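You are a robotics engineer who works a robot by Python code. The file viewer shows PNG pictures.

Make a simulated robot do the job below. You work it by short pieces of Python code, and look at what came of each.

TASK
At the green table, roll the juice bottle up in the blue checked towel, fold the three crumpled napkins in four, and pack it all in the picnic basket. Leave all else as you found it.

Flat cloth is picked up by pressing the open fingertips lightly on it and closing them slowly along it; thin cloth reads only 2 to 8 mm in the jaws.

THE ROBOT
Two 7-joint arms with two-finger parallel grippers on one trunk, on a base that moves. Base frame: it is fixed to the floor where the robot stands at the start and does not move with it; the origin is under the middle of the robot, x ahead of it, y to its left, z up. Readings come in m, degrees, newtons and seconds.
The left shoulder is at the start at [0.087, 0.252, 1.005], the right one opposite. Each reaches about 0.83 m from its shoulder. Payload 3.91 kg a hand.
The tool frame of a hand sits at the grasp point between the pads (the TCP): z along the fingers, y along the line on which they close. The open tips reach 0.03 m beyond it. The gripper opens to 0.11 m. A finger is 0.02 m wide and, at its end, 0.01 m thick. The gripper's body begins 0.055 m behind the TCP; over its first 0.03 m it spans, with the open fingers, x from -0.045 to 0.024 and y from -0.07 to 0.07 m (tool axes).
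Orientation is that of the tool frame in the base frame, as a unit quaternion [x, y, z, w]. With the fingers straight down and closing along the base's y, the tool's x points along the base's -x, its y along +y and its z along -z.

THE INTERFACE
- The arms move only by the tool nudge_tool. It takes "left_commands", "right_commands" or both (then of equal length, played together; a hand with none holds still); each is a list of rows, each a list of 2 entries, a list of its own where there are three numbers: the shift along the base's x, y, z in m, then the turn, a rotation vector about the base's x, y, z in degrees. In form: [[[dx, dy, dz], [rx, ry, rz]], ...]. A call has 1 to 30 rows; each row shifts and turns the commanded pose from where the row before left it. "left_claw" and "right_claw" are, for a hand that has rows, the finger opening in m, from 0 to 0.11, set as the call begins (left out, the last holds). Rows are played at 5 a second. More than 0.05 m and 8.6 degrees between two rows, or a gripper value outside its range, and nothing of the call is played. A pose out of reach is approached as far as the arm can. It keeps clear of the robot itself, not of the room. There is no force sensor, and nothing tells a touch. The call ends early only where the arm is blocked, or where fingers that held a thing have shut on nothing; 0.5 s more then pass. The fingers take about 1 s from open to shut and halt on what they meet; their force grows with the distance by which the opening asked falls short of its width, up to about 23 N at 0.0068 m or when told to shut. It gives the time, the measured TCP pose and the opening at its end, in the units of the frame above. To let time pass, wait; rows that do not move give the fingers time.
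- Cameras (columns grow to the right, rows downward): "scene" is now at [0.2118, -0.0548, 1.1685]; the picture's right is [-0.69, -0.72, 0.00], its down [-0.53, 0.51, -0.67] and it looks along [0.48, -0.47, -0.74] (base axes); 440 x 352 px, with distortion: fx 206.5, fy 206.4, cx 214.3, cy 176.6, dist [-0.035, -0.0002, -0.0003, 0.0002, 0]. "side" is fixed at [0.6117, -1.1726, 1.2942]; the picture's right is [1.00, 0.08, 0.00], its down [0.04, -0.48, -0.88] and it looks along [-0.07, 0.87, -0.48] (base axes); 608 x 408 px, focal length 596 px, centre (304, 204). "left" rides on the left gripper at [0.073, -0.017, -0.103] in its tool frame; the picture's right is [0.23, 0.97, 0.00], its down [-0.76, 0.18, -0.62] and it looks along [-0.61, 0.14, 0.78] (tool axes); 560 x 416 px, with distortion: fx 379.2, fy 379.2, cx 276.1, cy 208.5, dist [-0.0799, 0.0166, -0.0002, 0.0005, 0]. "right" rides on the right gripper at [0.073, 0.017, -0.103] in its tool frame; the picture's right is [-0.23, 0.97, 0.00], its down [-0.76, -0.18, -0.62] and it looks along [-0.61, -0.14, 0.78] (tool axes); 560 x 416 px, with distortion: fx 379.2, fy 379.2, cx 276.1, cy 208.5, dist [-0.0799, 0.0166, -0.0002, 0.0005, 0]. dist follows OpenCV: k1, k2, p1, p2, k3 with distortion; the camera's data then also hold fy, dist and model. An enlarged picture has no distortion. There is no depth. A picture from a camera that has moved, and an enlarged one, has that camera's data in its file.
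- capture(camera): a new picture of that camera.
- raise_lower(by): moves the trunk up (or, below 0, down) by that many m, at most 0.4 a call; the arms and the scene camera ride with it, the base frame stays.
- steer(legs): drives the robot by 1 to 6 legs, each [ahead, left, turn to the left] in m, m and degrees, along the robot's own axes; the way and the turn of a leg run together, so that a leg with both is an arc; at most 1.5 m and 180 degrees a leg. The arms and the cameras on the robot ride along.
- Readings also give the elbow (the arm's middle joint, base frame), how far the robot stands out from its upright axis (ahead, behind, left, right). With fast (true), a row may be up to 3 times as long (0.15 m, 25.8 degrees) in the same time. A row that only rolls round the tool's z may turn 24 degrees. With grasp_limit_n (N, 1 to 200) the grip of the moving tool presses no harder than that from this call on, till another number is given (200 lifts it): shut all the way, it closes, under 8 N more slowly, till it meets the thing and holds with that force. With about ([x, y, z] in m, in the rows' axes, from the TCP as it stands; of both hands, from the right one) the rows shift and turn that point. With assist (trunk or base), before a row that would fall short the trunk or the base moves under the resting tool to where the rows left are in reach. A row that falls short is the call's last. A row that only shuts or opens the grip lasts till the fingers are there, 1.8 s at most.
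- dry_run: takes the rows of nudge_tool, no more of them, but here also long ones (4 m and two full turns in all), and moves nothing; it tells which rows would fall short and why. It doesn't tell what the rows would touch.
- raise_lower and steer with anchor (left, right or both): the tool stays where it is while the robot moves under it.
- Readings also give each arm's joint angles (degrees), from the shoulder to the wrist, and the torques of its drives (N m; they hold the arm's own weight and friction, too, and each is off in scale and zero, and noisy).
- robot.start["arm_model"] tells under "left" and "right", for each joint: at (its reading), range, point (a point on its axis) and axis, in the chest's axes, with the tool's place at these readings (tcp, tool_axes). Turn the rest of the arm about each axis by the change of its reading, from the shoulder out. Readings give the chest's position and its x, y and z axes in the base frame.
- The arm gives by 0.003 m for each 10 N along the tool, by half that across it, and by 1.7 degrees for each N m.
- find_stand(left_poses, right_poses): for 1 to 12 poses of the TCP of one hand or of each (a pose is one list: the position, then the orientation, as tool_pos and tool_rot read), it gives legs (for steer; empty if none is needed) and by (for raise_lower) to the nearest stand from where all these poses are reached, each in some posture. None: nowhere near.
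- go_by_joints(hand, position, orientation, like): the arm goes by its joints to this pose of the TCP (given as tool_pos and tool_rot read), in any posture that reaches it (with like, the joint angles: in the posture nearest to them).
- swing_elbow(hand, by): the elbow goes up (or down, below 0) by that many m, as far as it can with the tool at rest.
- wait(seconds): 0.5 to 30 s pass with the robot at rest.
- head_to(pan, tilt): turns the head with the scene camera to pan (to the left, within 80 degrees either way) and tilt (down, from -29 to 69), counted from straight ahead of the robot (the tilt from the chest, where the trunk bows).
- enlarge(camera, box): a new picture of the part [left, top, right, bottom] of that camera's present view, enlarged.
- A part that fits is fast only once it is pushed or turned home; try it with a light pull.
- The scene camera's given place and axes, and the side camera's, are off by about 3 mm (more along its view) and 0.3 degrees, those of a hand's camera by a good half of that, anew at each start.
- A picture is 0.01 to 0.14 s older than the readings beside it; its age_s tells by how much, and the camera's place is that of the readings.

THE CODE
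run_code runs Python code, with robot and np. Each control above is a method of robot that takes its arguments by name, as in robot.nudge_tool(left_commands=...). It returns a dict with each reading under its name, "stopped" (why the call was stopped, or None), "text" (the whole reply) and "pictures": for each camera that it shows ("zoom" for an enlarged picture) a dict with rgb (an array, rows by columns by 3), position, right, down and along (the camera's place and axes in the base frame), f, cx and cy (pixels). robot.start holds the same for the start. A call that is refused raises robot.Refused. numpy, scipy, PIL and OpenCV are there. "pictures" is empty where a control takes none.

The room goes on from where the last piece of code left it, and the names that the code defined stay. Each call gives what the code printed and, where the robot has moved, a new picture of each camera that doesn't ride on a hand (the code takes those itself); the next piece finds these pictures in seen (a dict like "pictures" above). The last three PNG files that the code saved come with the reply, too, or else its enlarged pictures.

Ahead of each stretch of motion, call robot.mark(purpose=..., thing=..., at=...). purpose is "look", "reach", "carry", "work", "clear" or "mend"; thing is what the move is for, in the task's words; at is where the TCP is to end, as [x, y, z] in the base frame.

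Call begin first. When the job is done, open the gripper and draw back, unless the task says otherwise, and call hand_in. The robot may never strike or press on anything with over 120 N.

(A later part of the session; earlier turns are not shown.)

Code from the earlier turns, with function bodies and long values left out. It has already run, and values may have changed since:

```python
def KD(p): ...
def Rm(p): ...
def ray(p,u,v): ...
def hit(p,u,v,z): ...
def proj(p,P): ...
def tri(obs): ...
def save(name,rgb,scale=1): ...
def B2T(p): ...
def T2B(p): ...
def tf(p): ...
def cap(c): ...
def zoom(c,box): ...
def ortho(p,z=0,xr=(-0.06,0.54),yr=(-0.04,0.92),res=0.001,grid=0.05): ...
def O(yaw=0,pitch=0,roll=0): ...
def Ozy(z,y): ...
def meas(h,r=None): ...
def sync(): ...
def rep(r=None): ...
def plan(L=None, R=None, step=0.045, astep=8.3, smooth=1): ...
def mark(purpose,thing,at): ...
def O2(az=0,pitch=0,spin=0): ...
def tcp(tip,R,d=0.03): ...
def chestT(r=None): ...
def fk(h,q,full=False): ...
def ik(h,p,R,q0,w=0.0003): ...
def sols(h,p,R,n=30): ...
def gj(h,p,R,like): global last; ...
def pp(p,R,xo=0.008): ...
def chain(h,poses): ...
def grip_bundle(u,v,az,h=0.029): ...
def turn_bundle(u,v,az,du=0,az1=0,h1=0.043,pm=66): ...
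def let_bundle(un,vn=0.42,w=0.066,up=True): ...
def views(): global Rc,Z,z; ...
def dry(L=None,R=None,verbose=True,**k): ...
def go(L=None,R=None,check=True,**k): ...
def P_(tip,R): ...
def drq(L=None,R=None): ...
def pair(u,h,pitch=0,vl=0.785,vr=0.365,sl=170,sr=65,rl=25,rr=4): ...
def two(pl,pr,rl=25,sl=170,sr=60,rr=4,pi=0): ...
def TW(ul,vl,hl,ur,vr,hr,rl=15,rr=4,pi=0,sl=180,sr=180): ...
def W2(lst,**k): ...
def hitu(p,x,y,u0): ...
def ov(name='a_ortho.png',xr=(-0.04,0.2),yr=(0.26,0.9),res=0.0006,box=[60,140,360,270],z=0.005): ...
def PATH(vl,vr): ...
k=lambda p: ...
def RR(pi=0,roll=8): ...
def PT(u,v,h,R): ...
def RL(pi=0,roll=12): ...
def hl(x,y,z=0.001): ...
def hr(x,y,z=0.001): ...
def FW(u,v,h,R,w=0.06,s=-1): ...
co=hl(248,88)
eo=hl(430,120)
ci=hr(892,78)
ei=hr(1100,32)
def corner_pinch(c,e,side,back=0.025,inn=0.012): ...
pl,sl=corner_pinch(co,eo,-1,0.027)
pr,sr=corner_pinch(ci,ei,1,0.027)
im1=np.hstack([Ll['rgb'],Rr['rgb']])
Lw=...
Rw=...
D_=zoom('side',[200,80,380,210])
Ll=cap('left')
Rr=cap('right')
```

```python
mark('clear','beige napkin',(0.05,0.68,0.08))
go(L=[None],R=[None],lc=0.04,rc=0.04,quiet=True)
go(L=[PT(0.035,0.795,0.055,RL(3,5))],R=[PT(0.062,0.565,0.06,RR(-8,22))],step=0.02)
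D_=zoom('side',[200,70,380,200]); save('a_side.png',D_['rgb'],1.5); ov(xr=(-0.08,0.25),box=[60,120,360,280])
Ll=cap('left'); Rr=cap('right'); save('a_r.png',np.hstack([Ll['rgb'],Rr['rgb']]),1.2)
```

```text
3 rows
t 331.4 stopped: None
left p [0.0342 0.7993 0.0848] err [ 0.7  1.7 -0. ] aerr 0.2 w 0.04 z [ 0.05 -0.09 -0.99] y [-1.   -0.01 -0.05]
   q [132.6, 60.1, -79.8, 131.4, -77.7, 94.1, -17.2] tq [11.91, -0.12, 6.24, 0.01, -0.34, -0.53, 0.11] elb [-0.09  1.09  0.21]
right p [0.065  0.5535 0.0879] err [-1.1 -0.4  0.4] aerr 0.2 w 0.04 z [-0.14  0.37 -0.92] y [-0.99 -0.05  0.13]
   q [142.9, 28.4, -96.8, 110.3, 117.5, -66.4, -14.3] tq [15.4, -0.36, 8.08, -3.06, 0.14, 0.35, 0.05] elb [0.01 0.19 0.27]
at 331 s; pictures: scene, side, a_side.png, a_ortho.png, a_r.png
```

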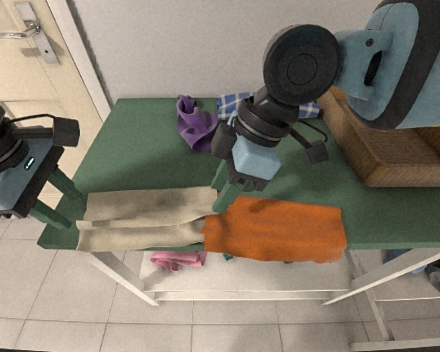

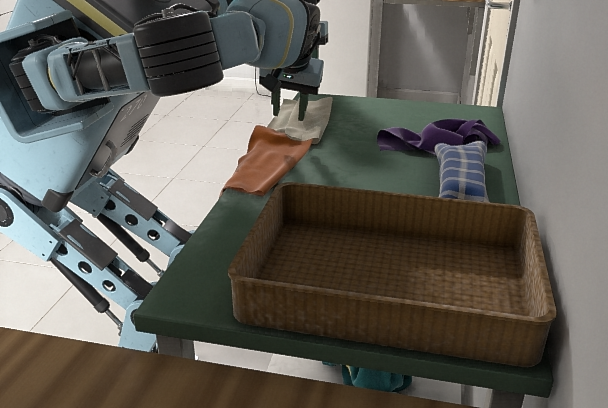

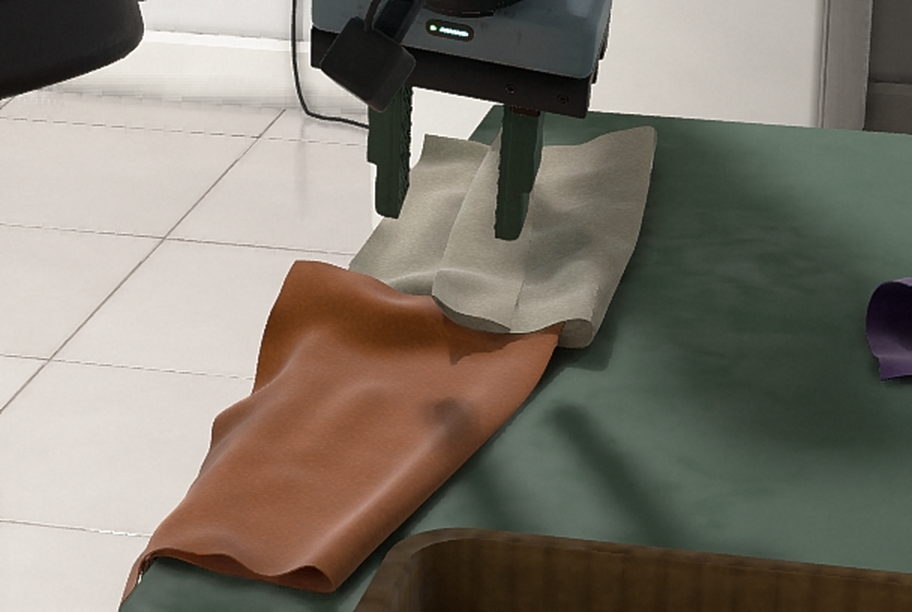

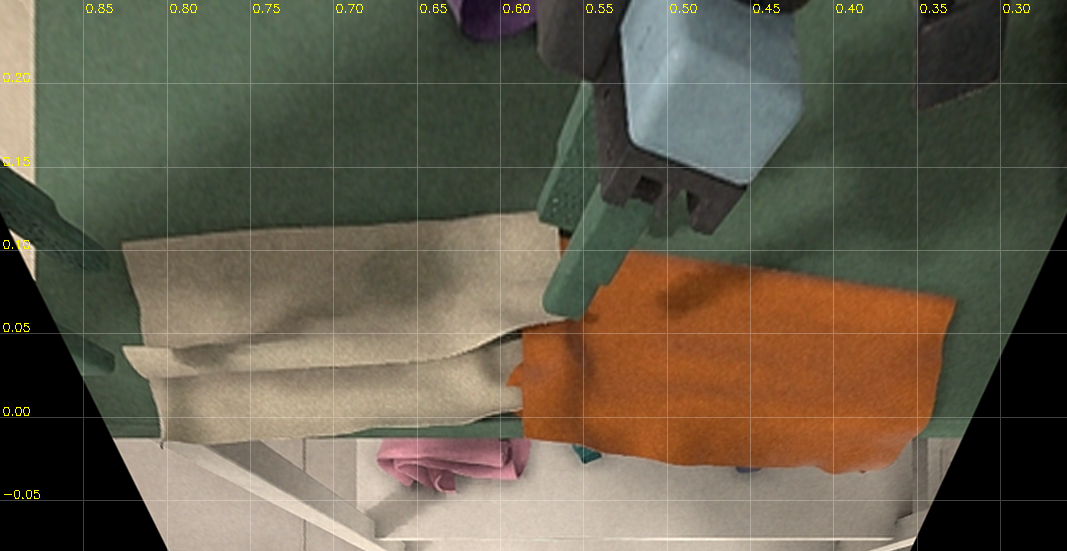

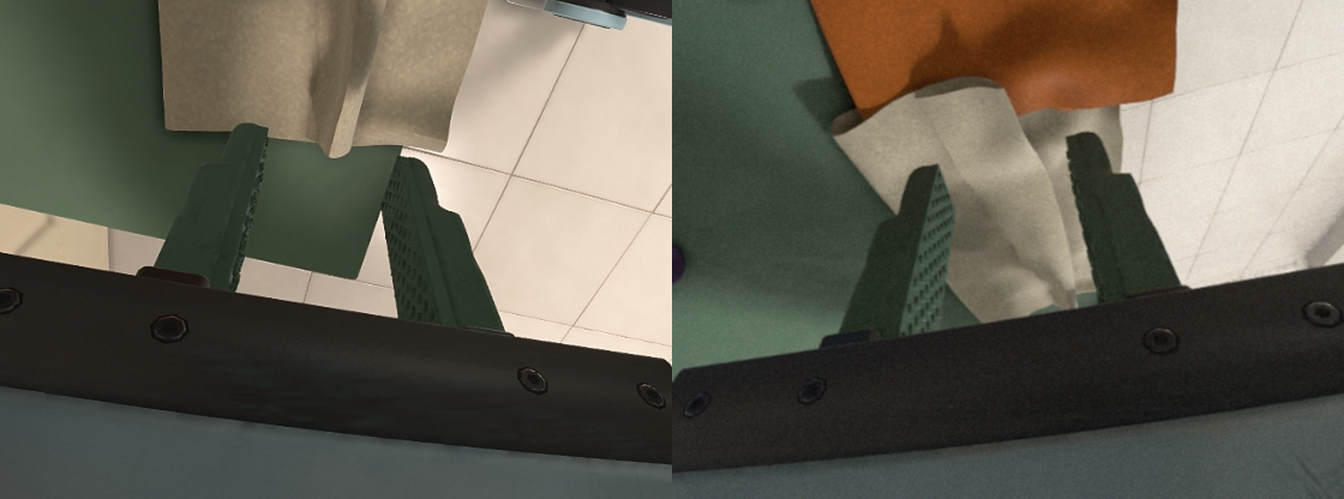

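```python
ZL=zoom('left',[170,0,390,160]); save('a_l.png',ZL['rgb'],1.6)
ZS=zoom('side',[270,85,340,145]); save('a_side.png',ZS['rgb'],1.6)
ZC=zoom('scene',[65,180,165,260]); save('a_scene.png',ZC['rgb'],2)
```

```text
at 331 s; pictures: a_l.png, a_side.png, a_scene.png
```

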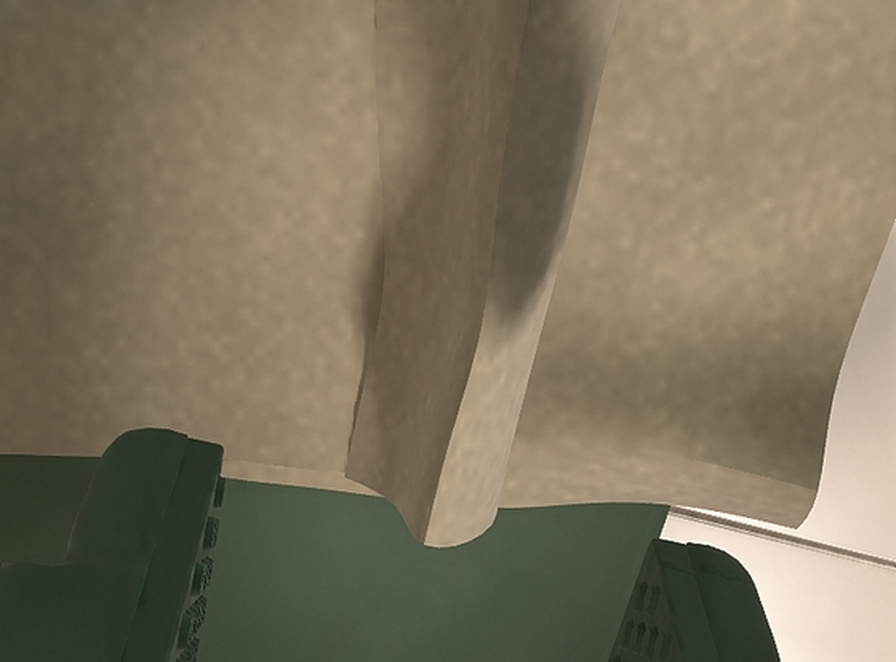

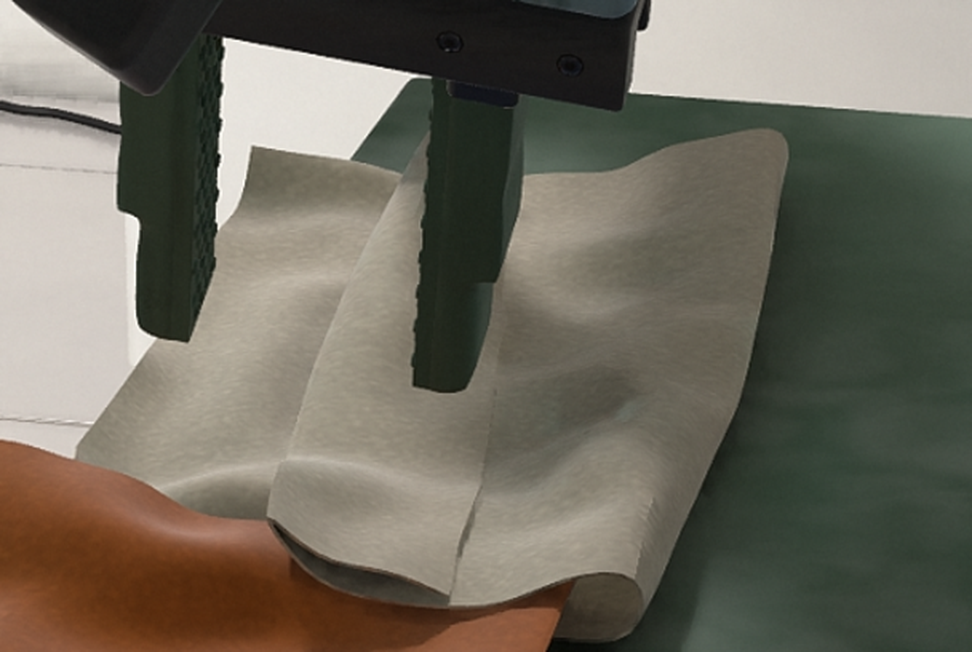

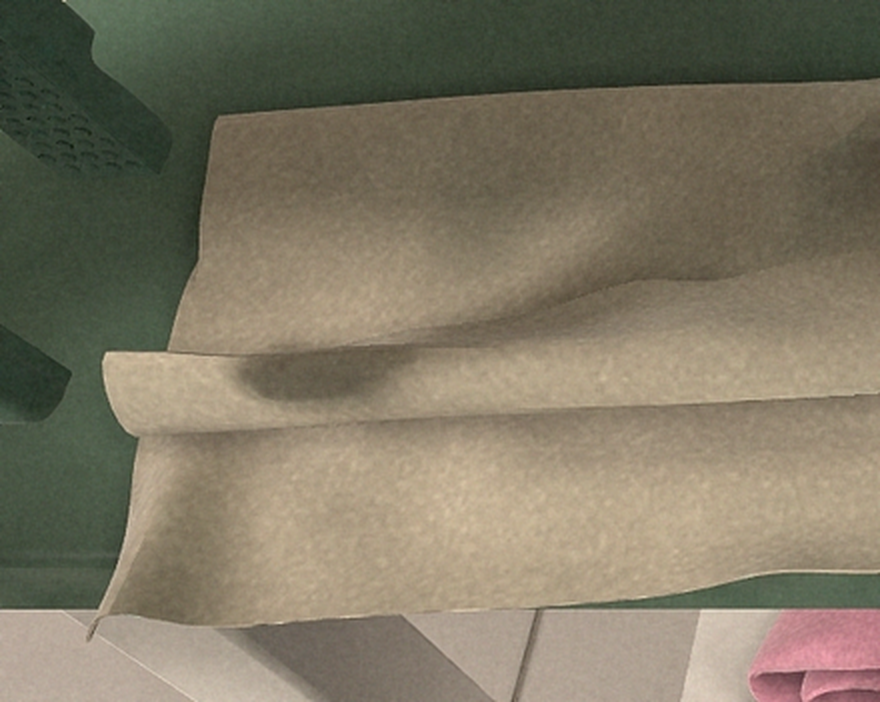

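```python
print('crest end',tri([(ZL,426/1.6,545/1.6),(ZC,104/2,352/2)]))
print('edge end',hit(ZL,346/1.6,475/1.6,0.004),'edge',hit(ZL,384/1.6,260/1.6,0.005),hit(ZL,374/1.6,10/1.6,0.005))
print('base',hit(ZC,138/2,436/2,0.003),hit(ZC,880/2,394/2,0.004))
print('fold end',hit(ZC,218/2,116/2,0.012))
ZR=zoom('right',[130,20,390,270]); save('a_r.png',ZR['rgb'],1.6)
print('inner edge corner',hit(Rr,(917-672)/1.2,96/1.2,0.018),'inner crease',hit(Rr,(1003-672)/1.2,88/1.2,0.028))
```

```text
crest end (array([0.0332, 0.8072, 0.0245]), array([0.0042, 0.0042]))
edge end [0.0466 0.8044 0.004 ] edge [0.0476 0.7768 0.005 ] [0.0544 0.7513 0.005 ]
base [0.0237 0.8122 0.003 ] [0.0328 0.6582 0.004 ]
fold end [0.0991 0.8212 0.012 ]
inner edge corner [0.0833 0.5571 0.018 ] inner crease [0.0524 0.5558 0.028 ]
at 331 s; pictures: a_r.png
```

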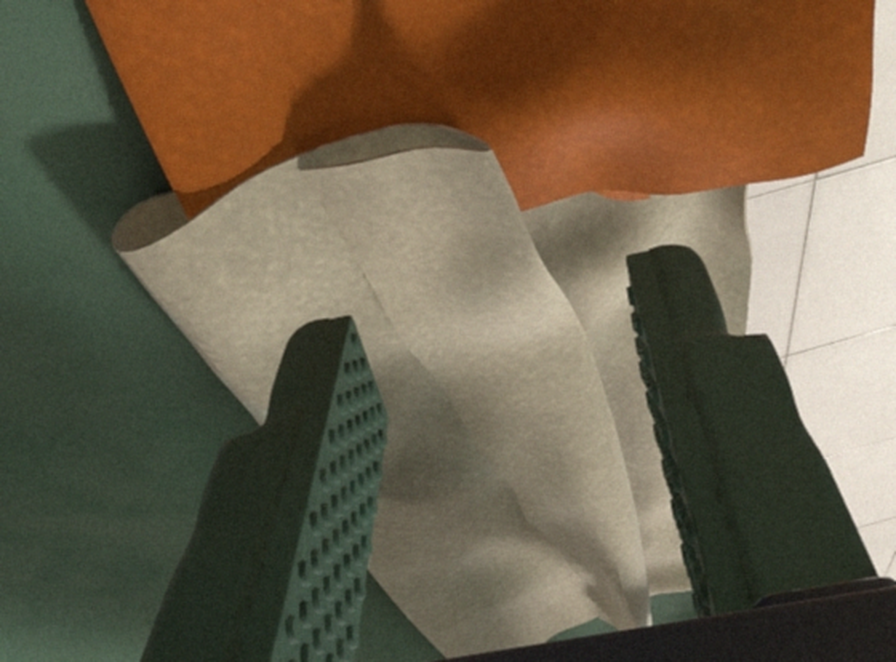

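```python
ZC=zoom('scene',[110,175,220,263]); 
a=ZC['rgb'].astype(float); a=np.clip((a-70)*2.2,0,255).astype(np.uint8); save('a_scene.png',a,2)
im=ortho(ZC,z=0.008,xr=(-0.02,0.14),yr=(0.56,0.8),res=0.00025,grid=0.02); im=np.clip((im.astype(float)-70)*2.2,0,255).astype(np.uint8); save('a_o.png',im,1)
Ll=cap('left'); im=ortho(Ll,z=0.008,xr=(-0.02,0.14),yr=(0.66,0.84),res=0.00025,grid=0.02); im=np.clip((im.astype(float)-70)*2.2,0,255).astype(np.uint8); save('a_o2.png',im,1)
for rl_,rr_,s in [(40,40,90),(35,40,90),(30,35,270),(30,40,270)]:
    print(rl_,rr_,s,dry([PT(0.06,0.75,0.05,O(90 if s==90 else 180,0,-20)),PT(0.062,0.71,0.03,O(s,3,-rl_)),PT(0.062,0.71,0.008,O(s,3,-rl_)),PT(0.0,0.71,0.008,O(s,3,-rl_))],
              [PT(0.1,0.66,0.05,RR(-5,30)),PT(0.10,0.695,0.03,RR(-5,rr_)),PT(0.10,0.695,0.006,RR(-5,rr_)),PT(0.10,0.695,0.006,RR(-5,rr_))]))
```

```text
every row is in reach
40 40 90 True
every row is in reach
35 40 90 True
every row is in reach
30 35 270 True
every row is in reach
30 40 270 True
at 331 s; pictures: scene, side, a_scene.png, a_o.png, a_o2.png
```

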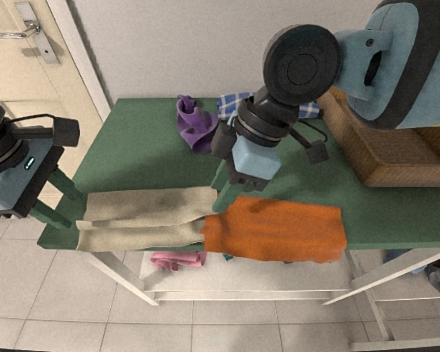

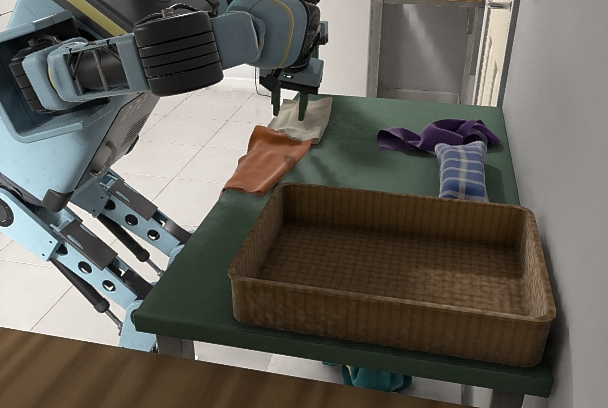

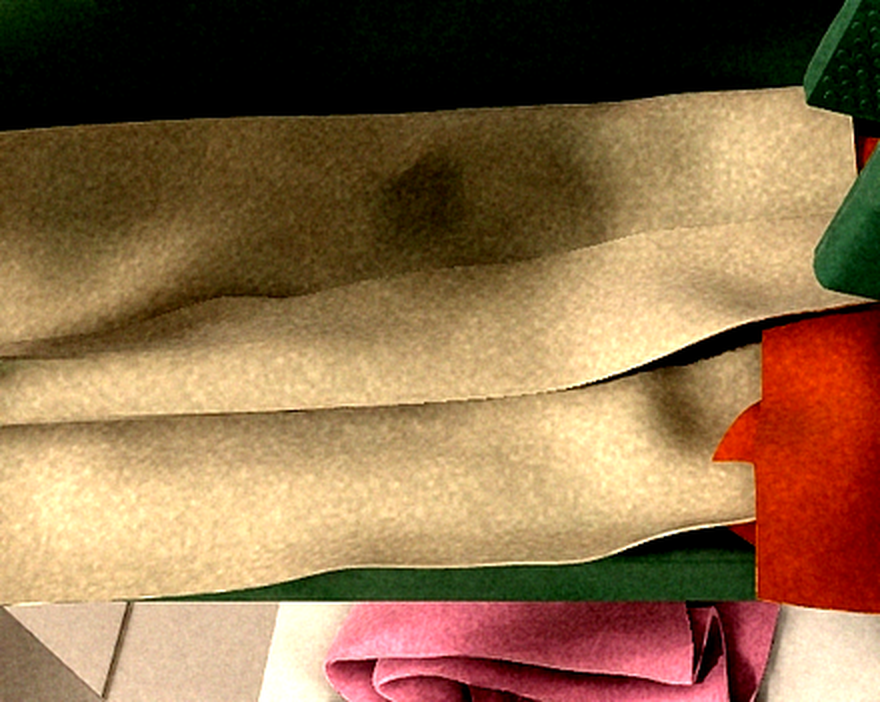

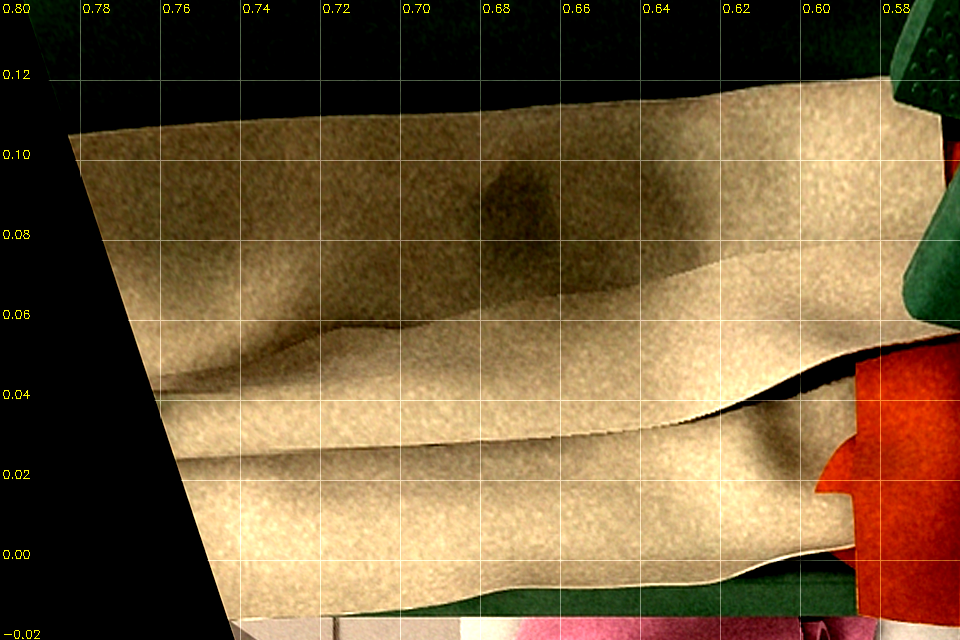

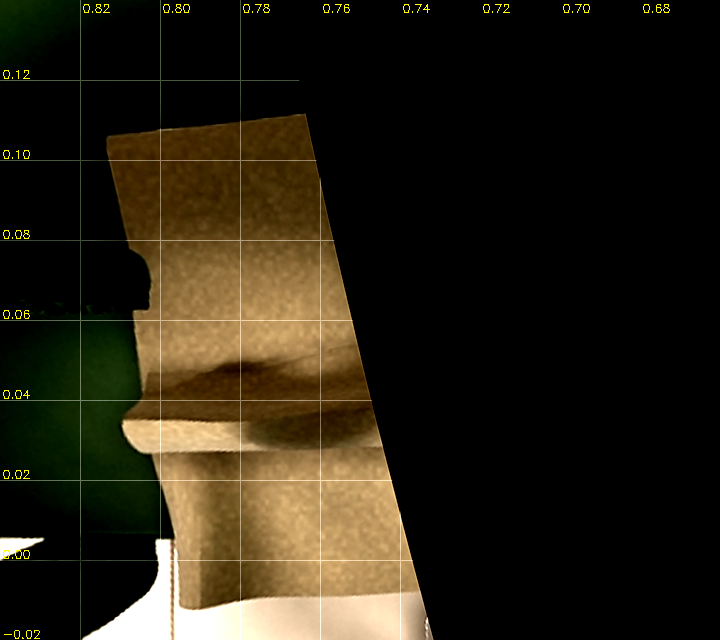

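```python
mark('mend','beige napkin',(0.08,0.71,0.03))
RLs=RL(3,36); RRs=RR(-5,40)
Lw=[PT(0.055,0.75,0.05,RL(3,22)),PT(0.060,0.712,0.032,RLs),PT(0.060,0.705,0.02,RLs),PT(0.060,0.705,0.008,RLs)]
Rw=[PT(0.09,0.65,0.055,RR(-5,30)),PT(0.099,0.70,0.03,RRs),PT(0.099,0.71,0.014,RRs),PT(0.099,0.71,0.0055,RRs)]
go(L=Lw,R=Rw,lc=0.0,rc=0.0,step=0.025,grasp_limit_n=20)
ZS=zoom('side',[255,70,345,150]); save('a_side.png',ZS['rgb'],1.6)
Ll=cap('left'); Rr=cap('right'); save('a_r.png',np.hstack([Ll['rgb'],Rr['rgb']]),1.2)
ZC=zoom('scene',[90,160,230,270]); save('a_scene.png',ZC['rgb'],2)
```

```text
9 rows
t 333.7 stopped: None
left p [0.0582 0.7231 0.033 ] err [-0.3  0.4  0.8] aerr 0.1 w 0.0 z [ 0.05 -0.59 -0.81] y [-1.   -0.03 -0.04]
   q [116.6, 62.4, -79.5, 128.8, -78.7, 60.6, -26.1] tq [12.4, 2.2, 6.62, 1.67, 0.01, -0.4, 0.13] elb [-0.1   1.1   0.16]
right p [0.1011 0.6899 0.0327] err [-0.5 -0.8  4.3] aerr 0.6 w 0.0 z [-0.09  0.65 -0.76] y [-1.   -0.06  0.06]
   q [129.5, 13.7, -96.2, 96.5, 107.2, -45.4, -15.8] tq [14.55, -0.05, 4.75, -1.09, -0.25, -0.3, 0.13] elb [0.05 0.27 0.21]
at 334 s; pictures: scene, side, a_side.png, a_r.png, a_scene.png
```

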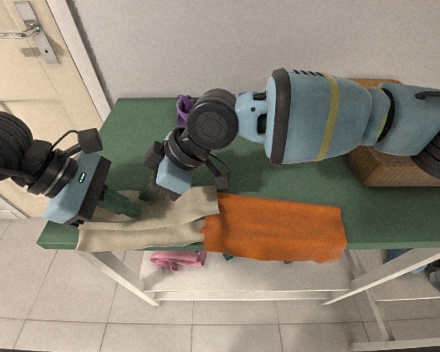

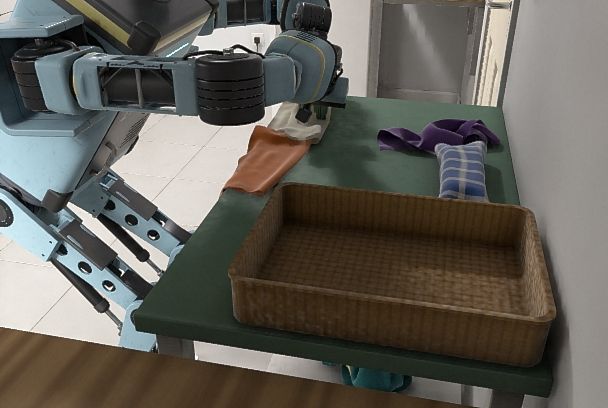

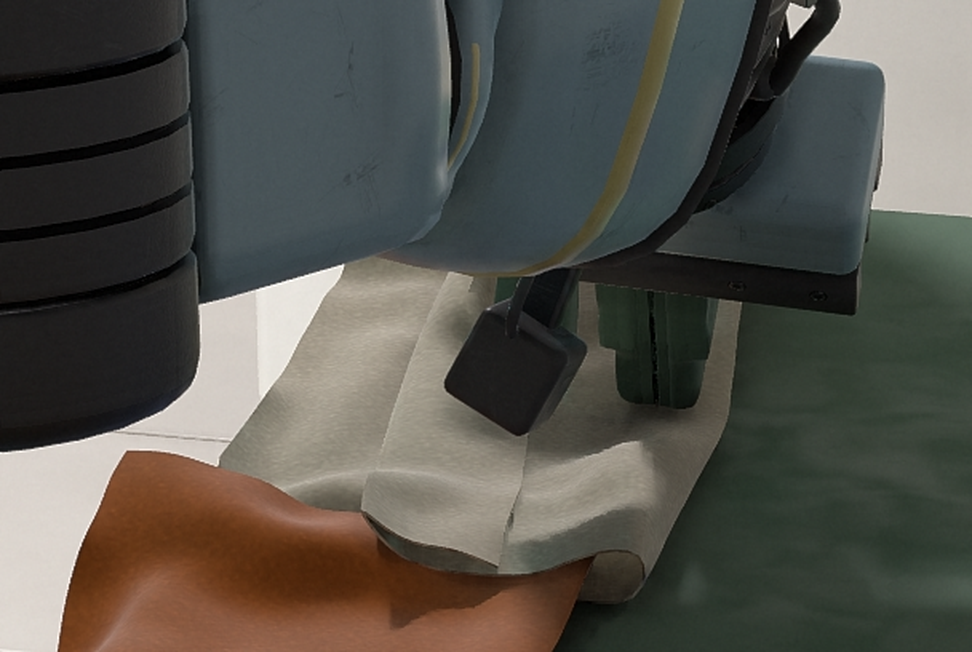

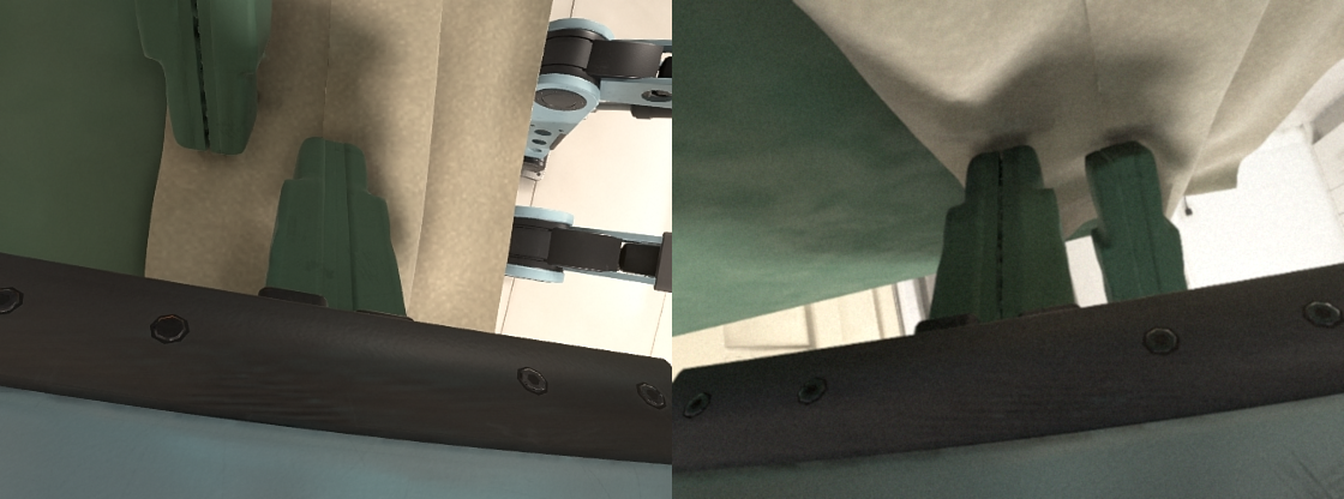

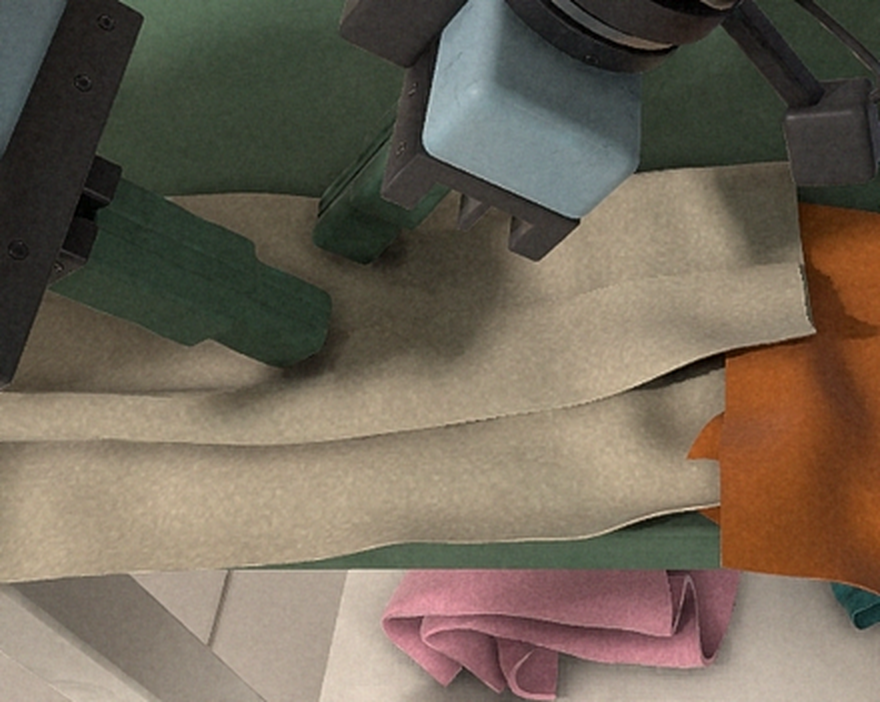

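```python
go(L=[PT(0.059,0.705,0.0066,RLs),PT(0.025,0.703,0.0066,RLs)],step=0.007)
ZS=zoom('side',[255,70,345,150]); save('a_side.png',ZS['rgb'],1.6)
Ll=cap('left'); Rr=cap('right'); save('a_r.png',np.hstack([Ll['rgb'],Rr['rgb']]),1.2)
ZC=zoom('scene',[70,160,230,280]); save('a_scene.png',ZC['rgb'],2)
```

```text
6 rows
t 335.3 stopped: None
left p [0.0244 0.7218 0.0329] err [1.  1.2 2.1] aerr 0.3 w 0.0 z [ 0.06 -0.59 -0.81] y [-1.   -0.03 -0.05]
   q [115.9, 65.4, -79.0, 135.9, -81.1, 59.5, -21.4] tq [9.76, 1.84, 5.23, 2.37, 0.19, -0.17, 0.12] elb [-0.12  1.11  0.16]
right p [0.1009 0.69   0.0327] err [-0.7 -0.8  4.3] aerr 0.7 w 0.0 z [-0.08  0.65 -0.76] y [-1.   -0.06  0.06]
   q [129.6, 13.7, -96.2, 96.6, 107.1, -45.3, -15.6] tq [14.33, -0.1, 4.98, -1.57, -0.2, -0.41, 0.06] elb [0.05 0.27 0.21]
at 335 s; pictures: scene, side, a_side.png, a_r.png, a_scene.png
```

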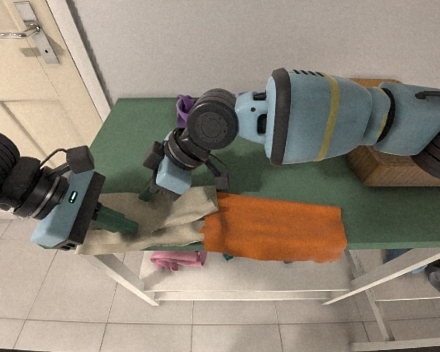

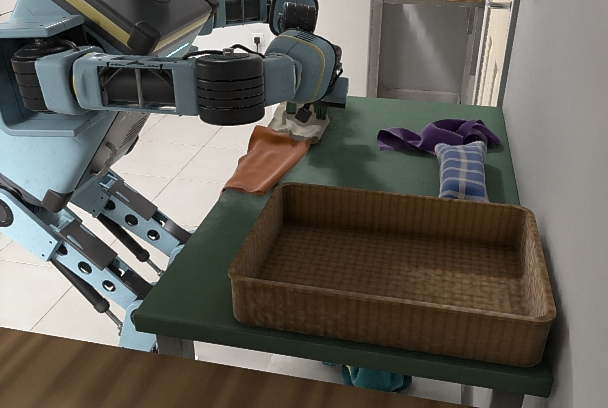

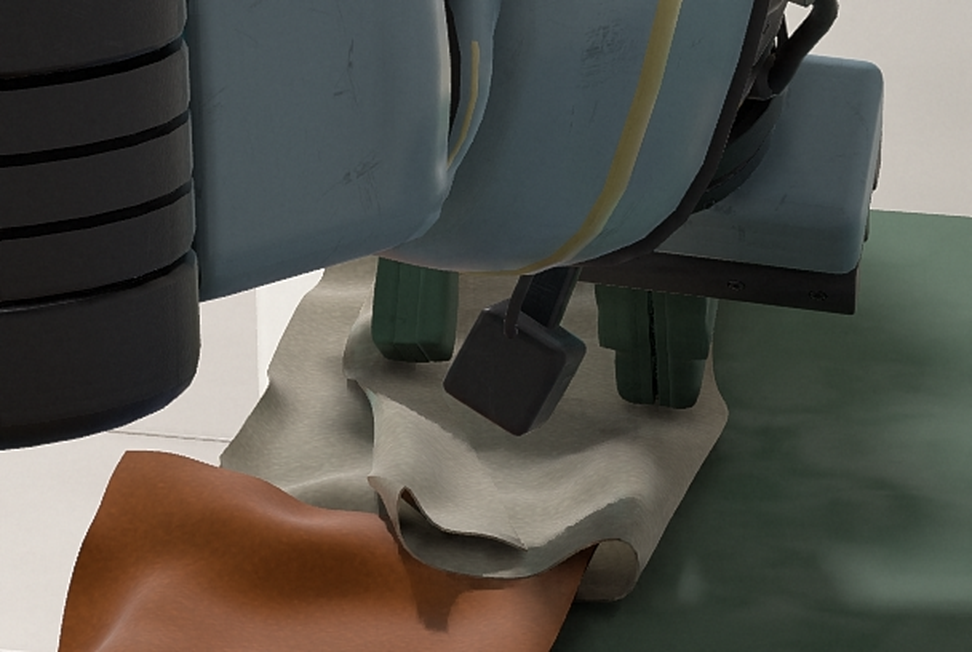

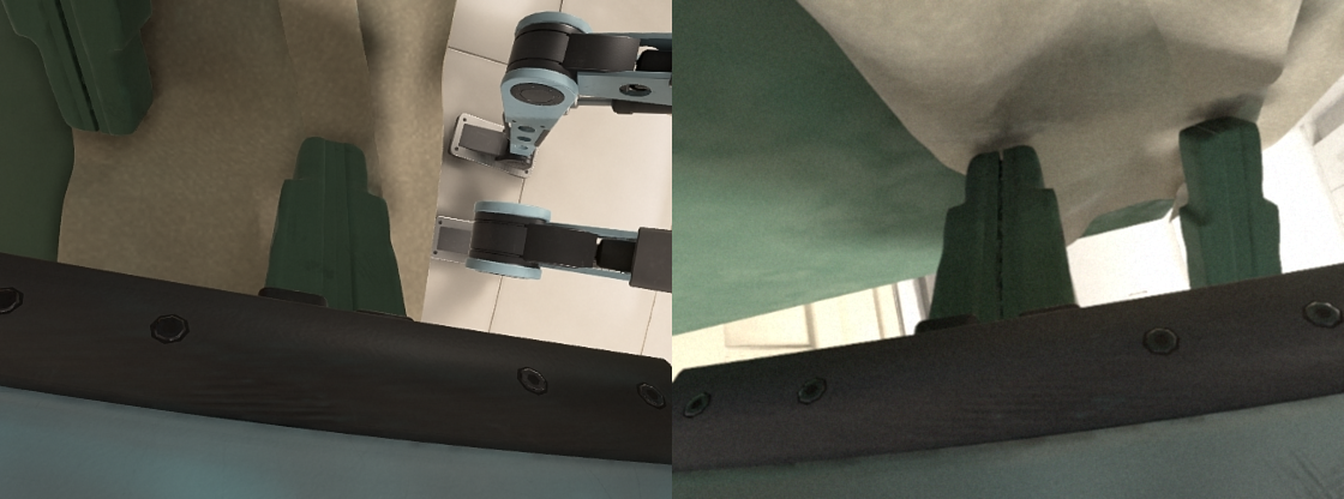

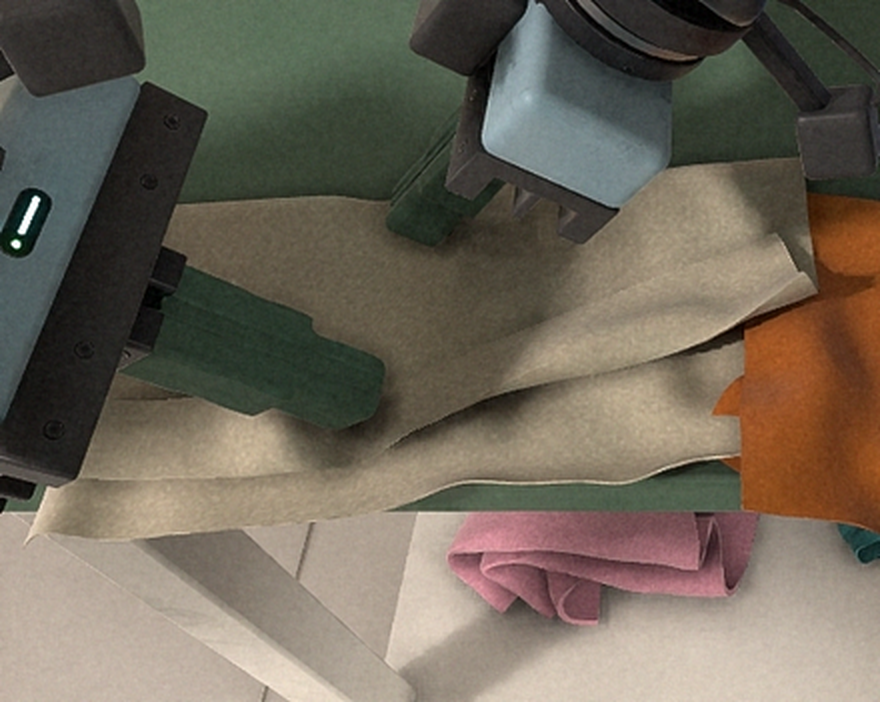

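```python
go(L=[PT(-0.012,0.702,0.0066,RLs)],step=0.007)
ZS=zoom('side',[245,70,345,160]); save('a_side.png',ZS['rgb'],1.6)
Ll=cap('left'); Rr=cap('right'); save('a_r.png',np.hstack([Ll['rgb'],Rr['rgb']]),1.2)
ZC=zoom('scene',[70,160,230,280]); save('a_scene.png',ZC['rgb'],2)
```

```text
6 rows
t 336.8 stopped: None
left p [-0.013   0.721   0.0314] err [0.6 1.3 0.6] aerr 0.2 w 0.0 z [ 0.05 -0.59 -0.81] y [-1.   -0.03 -0.04]
   q [116.7, 68.5, -80.4, 143.2, -83.5, 58.0, -16.6] tq [9.61, 1.82, 5.28, 2.1, -0.04, -0.49, 0.13] elb [-0.13  1.12  0.17]
right p [0.1008 0.69   0.0327] err [-0.8 -0.8  4.3] aerr 0.7 w 0.0 z [-0.08  0.65 -0.76] y [-1.   -0.06  0.06]
   q [129.6, 13.7, -96.2, 96.6, 107.1, -45.3, -15.6] tq [14.16, -0.03, 5.01, -1.57, -0.24, -0.37, 0.07] elb [0.05 0.27 0.21]
at 337 s; pictures: scene, side, a_side.png, a_r.png, a_scene.png
```

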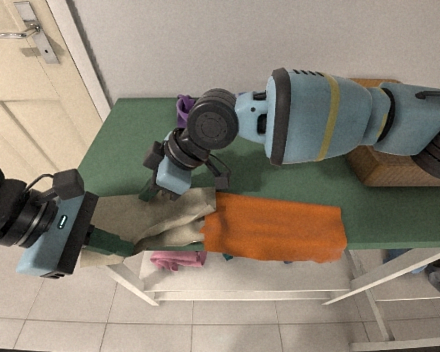

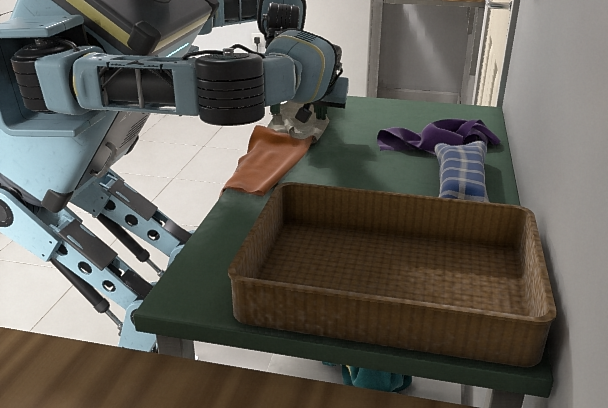

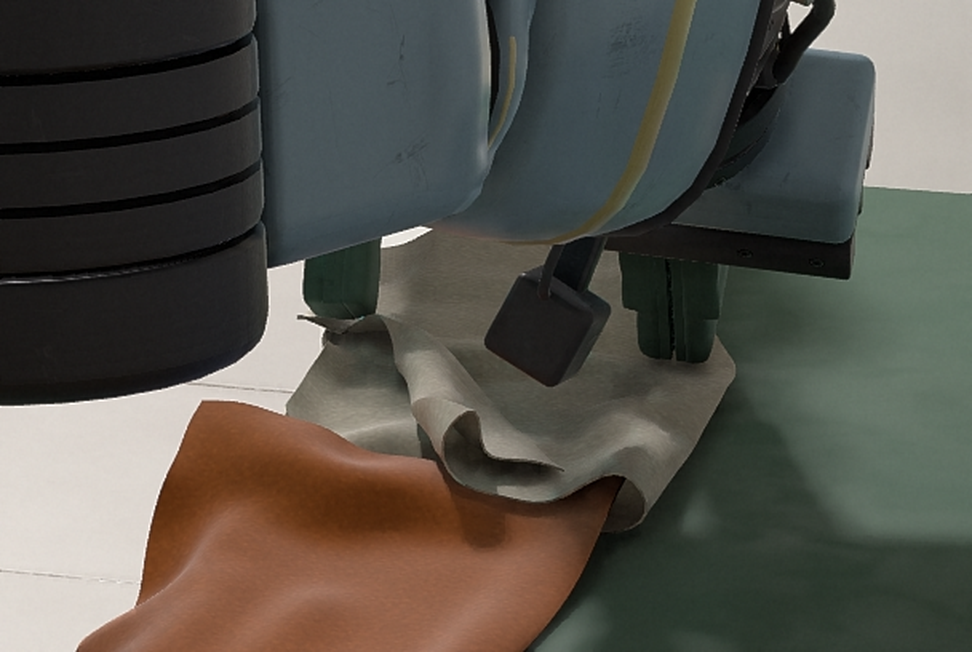

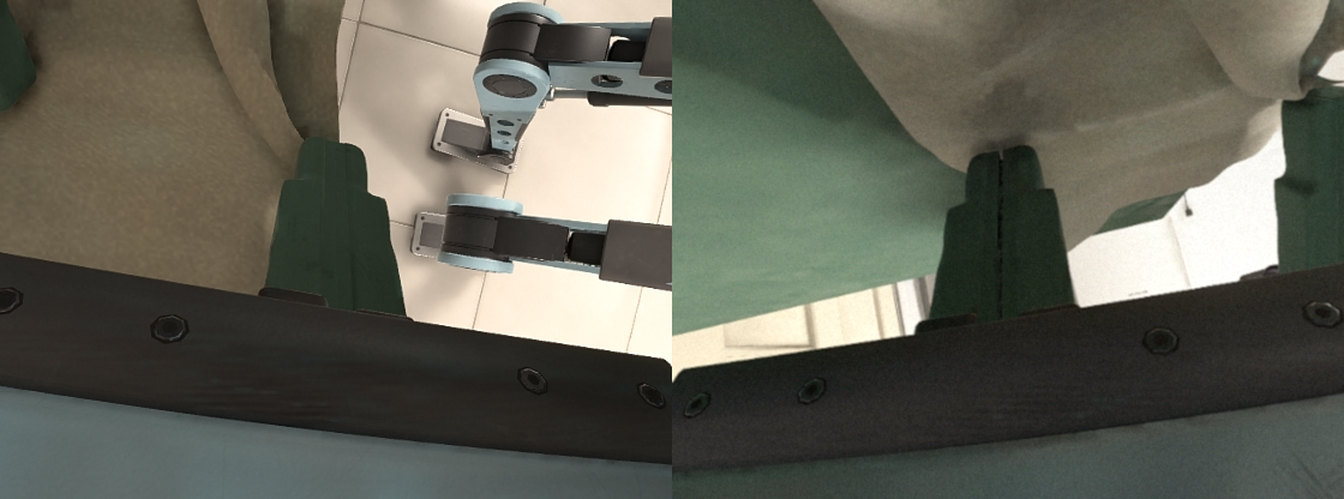

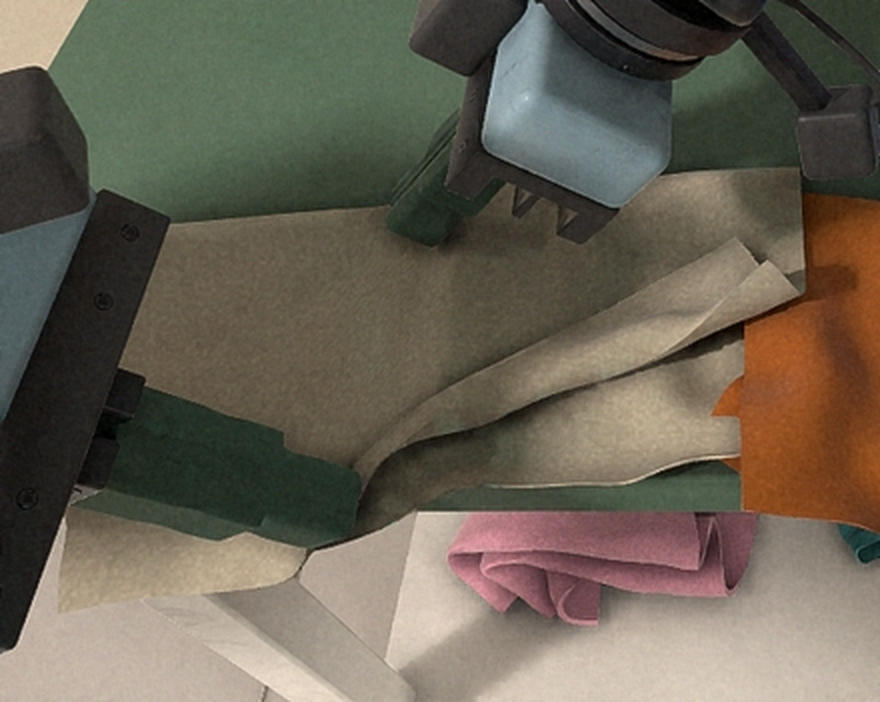

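```python
go(L=[PT(-0.010,0.712,0.022,RLs),PT(0.028,0.722,0.02,RL(0,36))],R=[PT(0.102,0.695,0.04,RRs),PT(0.13,0.56,0.09,RR(0,20))],step=0.03)
ZS=zoom('side',[245,70,345,160]); save('a_side.png',ZS['rgb'],1.6)
Ll=cap('left'); save('a_r.png',Ll['rgb'],1.6)
ZC=zoom('scene',[70,160,230,280]); im=ortho(ZC,z=0.008,xr=(-0.05,0.14),yr=(0.54,0.84),res=0.0003,grid=0.02); save('a_o.png',im,1)
```

```text
7 rows
t 339.2 stopped: None
left p [0.0279 0.7404 0.0444] err [-0.1  0.7  0.1] aerr 0.2 w 0.0 z [-0.   -0.59 -0.81] y [-1.  0.  0.]
   q [117.4, 67.3, -77.8, 132.7, -72.8, 63.2, -28.1] tq [11.6, 2.42, 7.22, 0.97, -0.05, -0.76, 0.13] elb [-0.13  1.12  0.17]
right p [0.1293 0.549  0.1182] err [-0.7 -0.8  0. ] aerr 0.3 w 0.0 z [ 0.    0.34 -0.94] y [-1.  0. -0.]
   q [146.4, 26.1, -97.0, 100.3, 114.9, -69.9, -18.0] tq [16.31, 0.43, 8.02, -2.99, 0.02, 0.34, 0.09] elb [0.01 0.2  0.29]
at 339 s; pictures: scene, side, a_side.png, a_r.png, a_o.png
```

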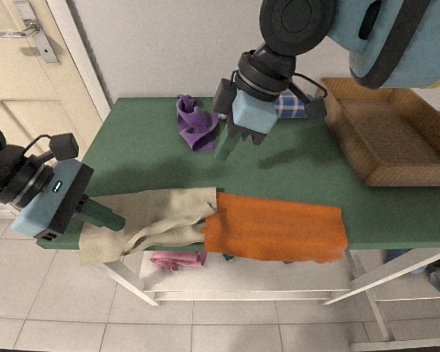

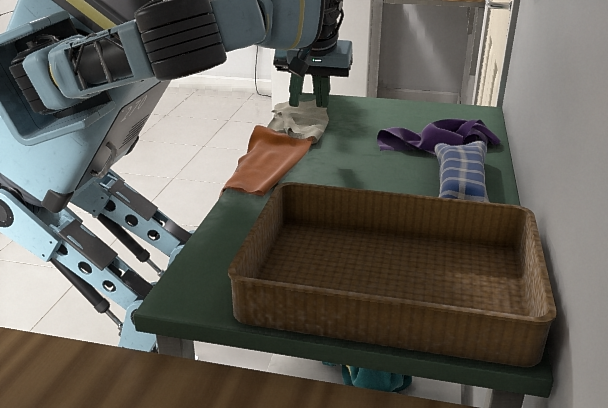

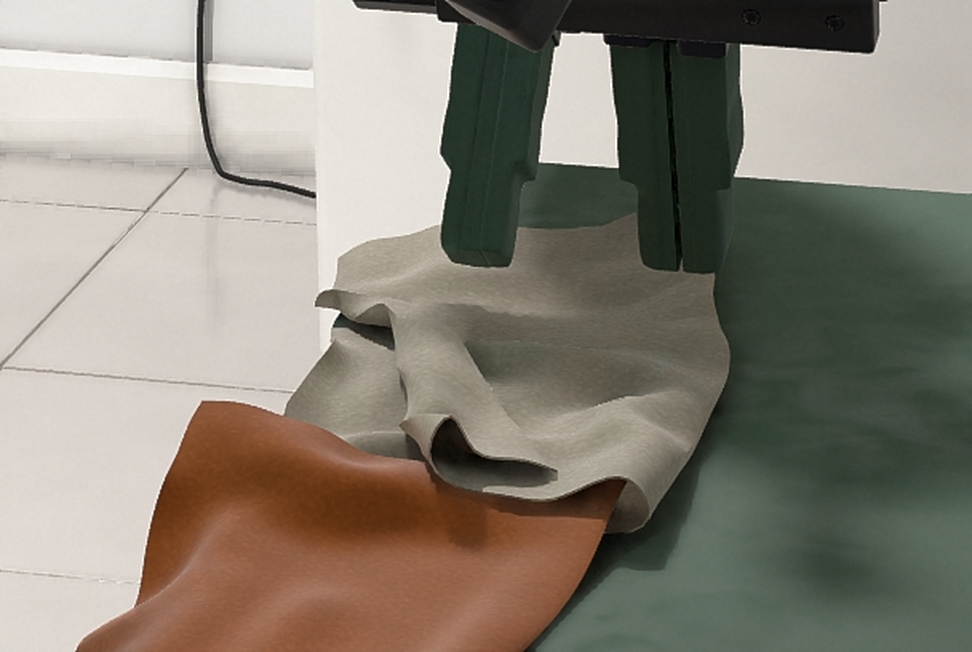

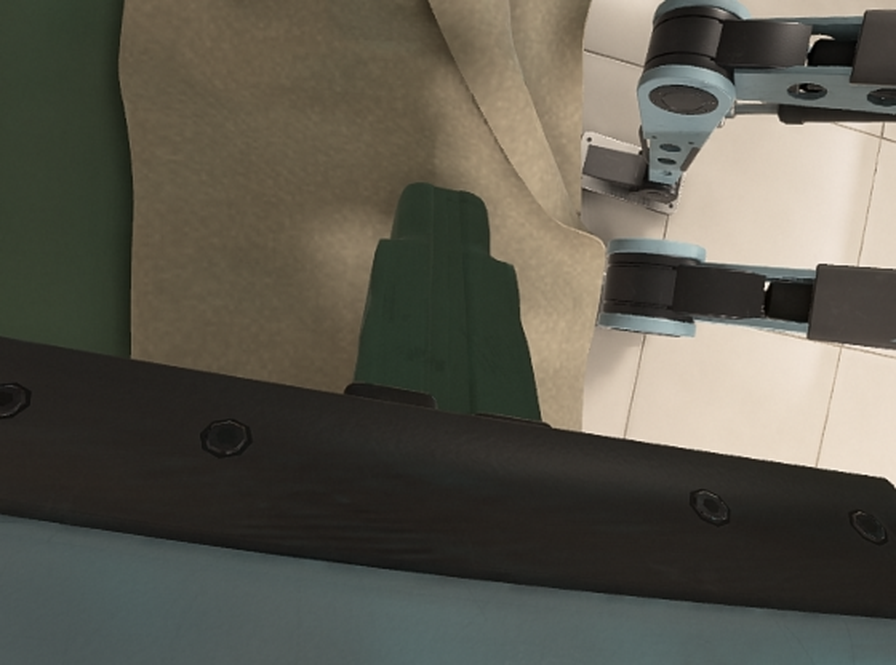

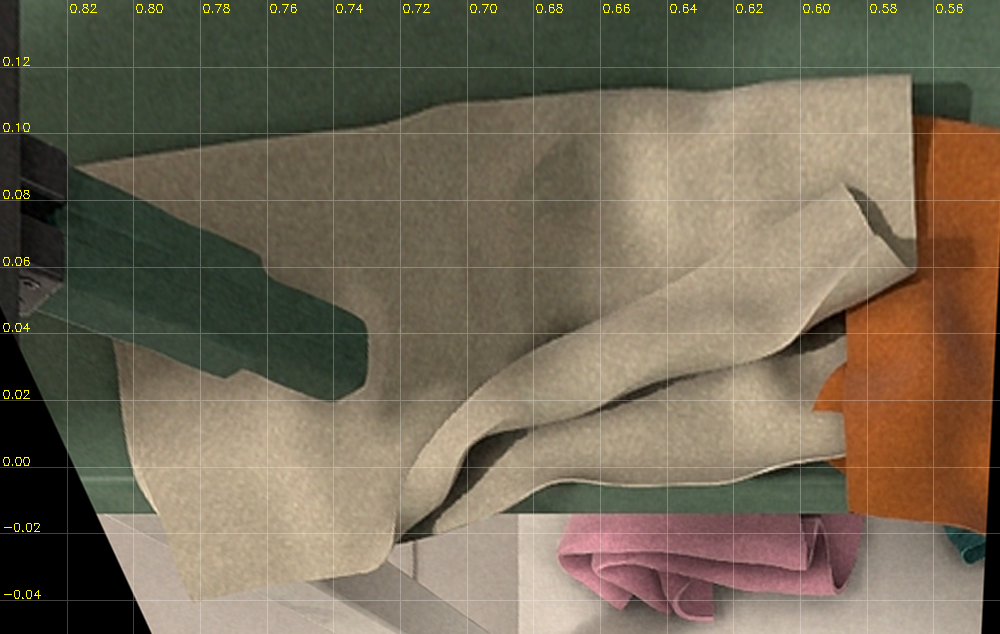

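```python
sc=[(403,500),(412,468),(440,425),(475,388),(520,357),(580,328),(650,295),(720,262),(780,225),(846,185)]
cam=np.array(ZC['position'])
pts=[np.array([0.14-y*0.0003,0.84-x*0.0003,0.008]) for x,y in sc]
def ray_at(p,z): return cam+(p-cam)*(cam[2]-z)/(cam[2]-p[2])
dense=np.concatenate([np.linspace(pts[i],pts[i+1],30) for i in range(len(pts)-1)])
for (x,y) in [(560,225),(530,195),(505,155),(480,105),(455,55),(430,0)]:
    best=None
    for z in np.arange(0,0.035,0.0005):
        q=np.array(hit(Ll,x/1.6,y/1.6,z)); d=np.array([ray_at(p,z) for p in dense])+[0.005,-0.006,0]
        e=np.linalg.norm(d[:,:2]-q[:2],axis=1).min()
        if best is None or e<best[0]: best=(e,q)
    print(x,y,np.round(best[1],4),round(best[0],4))
```

```text
560 225 [-0.0057  0.7127  0.0095] 0.0004
530 195 [0.005  0.7071 0.0125] 0.0001
505 155 [0.0143 0.699  0.0155] 0.0001
480 105 [0.0235 0.6883 0.0175] 0.0003
455 55 [0.0321 0.677  0.017 ] 0.0003
430 0 [0.041  0.6631 0.014 ] 0.0001
at 339 s; pictures: none, as the robot has not moved
```

```python
from scipy.spatial.transform import Rotation as Rot
def RZ(a): return Rot.from_euler('z',a,degrees=True)
def SC(az,t): return RZ(az)*O(90,-t,0)
mark('mend','beige napkin',(0.03,0.64,0.04))
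Lw=[FW(0.054,0.714,0.022,SC(42,40)),FW(0.049,0.709,0.005,SC(40,40)),FW(0.025,0.686,0.005,SC(40,40)),FW(0.026,0.66,0.006,SC(42,32)),FW(0.031,0.63,0.008,SC(42,25))]
go(L=Lw,lc=0.06,step=0.012)
ZS=zoom('side',[245,70,345,160]); save('a_side.png',ZS['rgb'],1.6)
Ll=cap('left'); save('a_r.png',Ll['rgb'],1.6)
ZC=zoom('scene',[70,160,230,280]); im=ortho(ZC,z=0.008,xr=(-0.05,0.14),yr=(0.54,0.84),res=0.0003,grid=0.02); save('a_o.png',im,1)
```

```text
19 rows
t 343.5 stopped: None
left p [0.0162 0.6169 0.0509] err [0.7 0.8 0.1] aerr 0.2 w 0.06 z [-0.31 -0.29 -0.91] y [-0.67 -0.61  0.43]
   q [131.6, 32.2, -90.3, 116.1, -63.2, 75.8, 33.5] tq [16.2, 0.16, 7.83, 0.35, 0.04, -0.38, 0.13] elb [0.01 0.97 0.22]
right p [0.1295 0.5489 0.1181] err [-0.5 -0.8 -0.1] aerr 0.3 w 0.0 z [ 0.    0.34 -0.94] y [-1.  0. -0.]
   q [146.2, 26.0, -97.1, 100.2, 114.8, -69.7, -18.1] tq [16.18, 0.44, 8.0, -3.01, 0.08, 0.33, 0.05] elb [0.01 0.2  0.29]
at 344 s; pictures: scene, side, a_side.png, a_r.png, a_o.png
```

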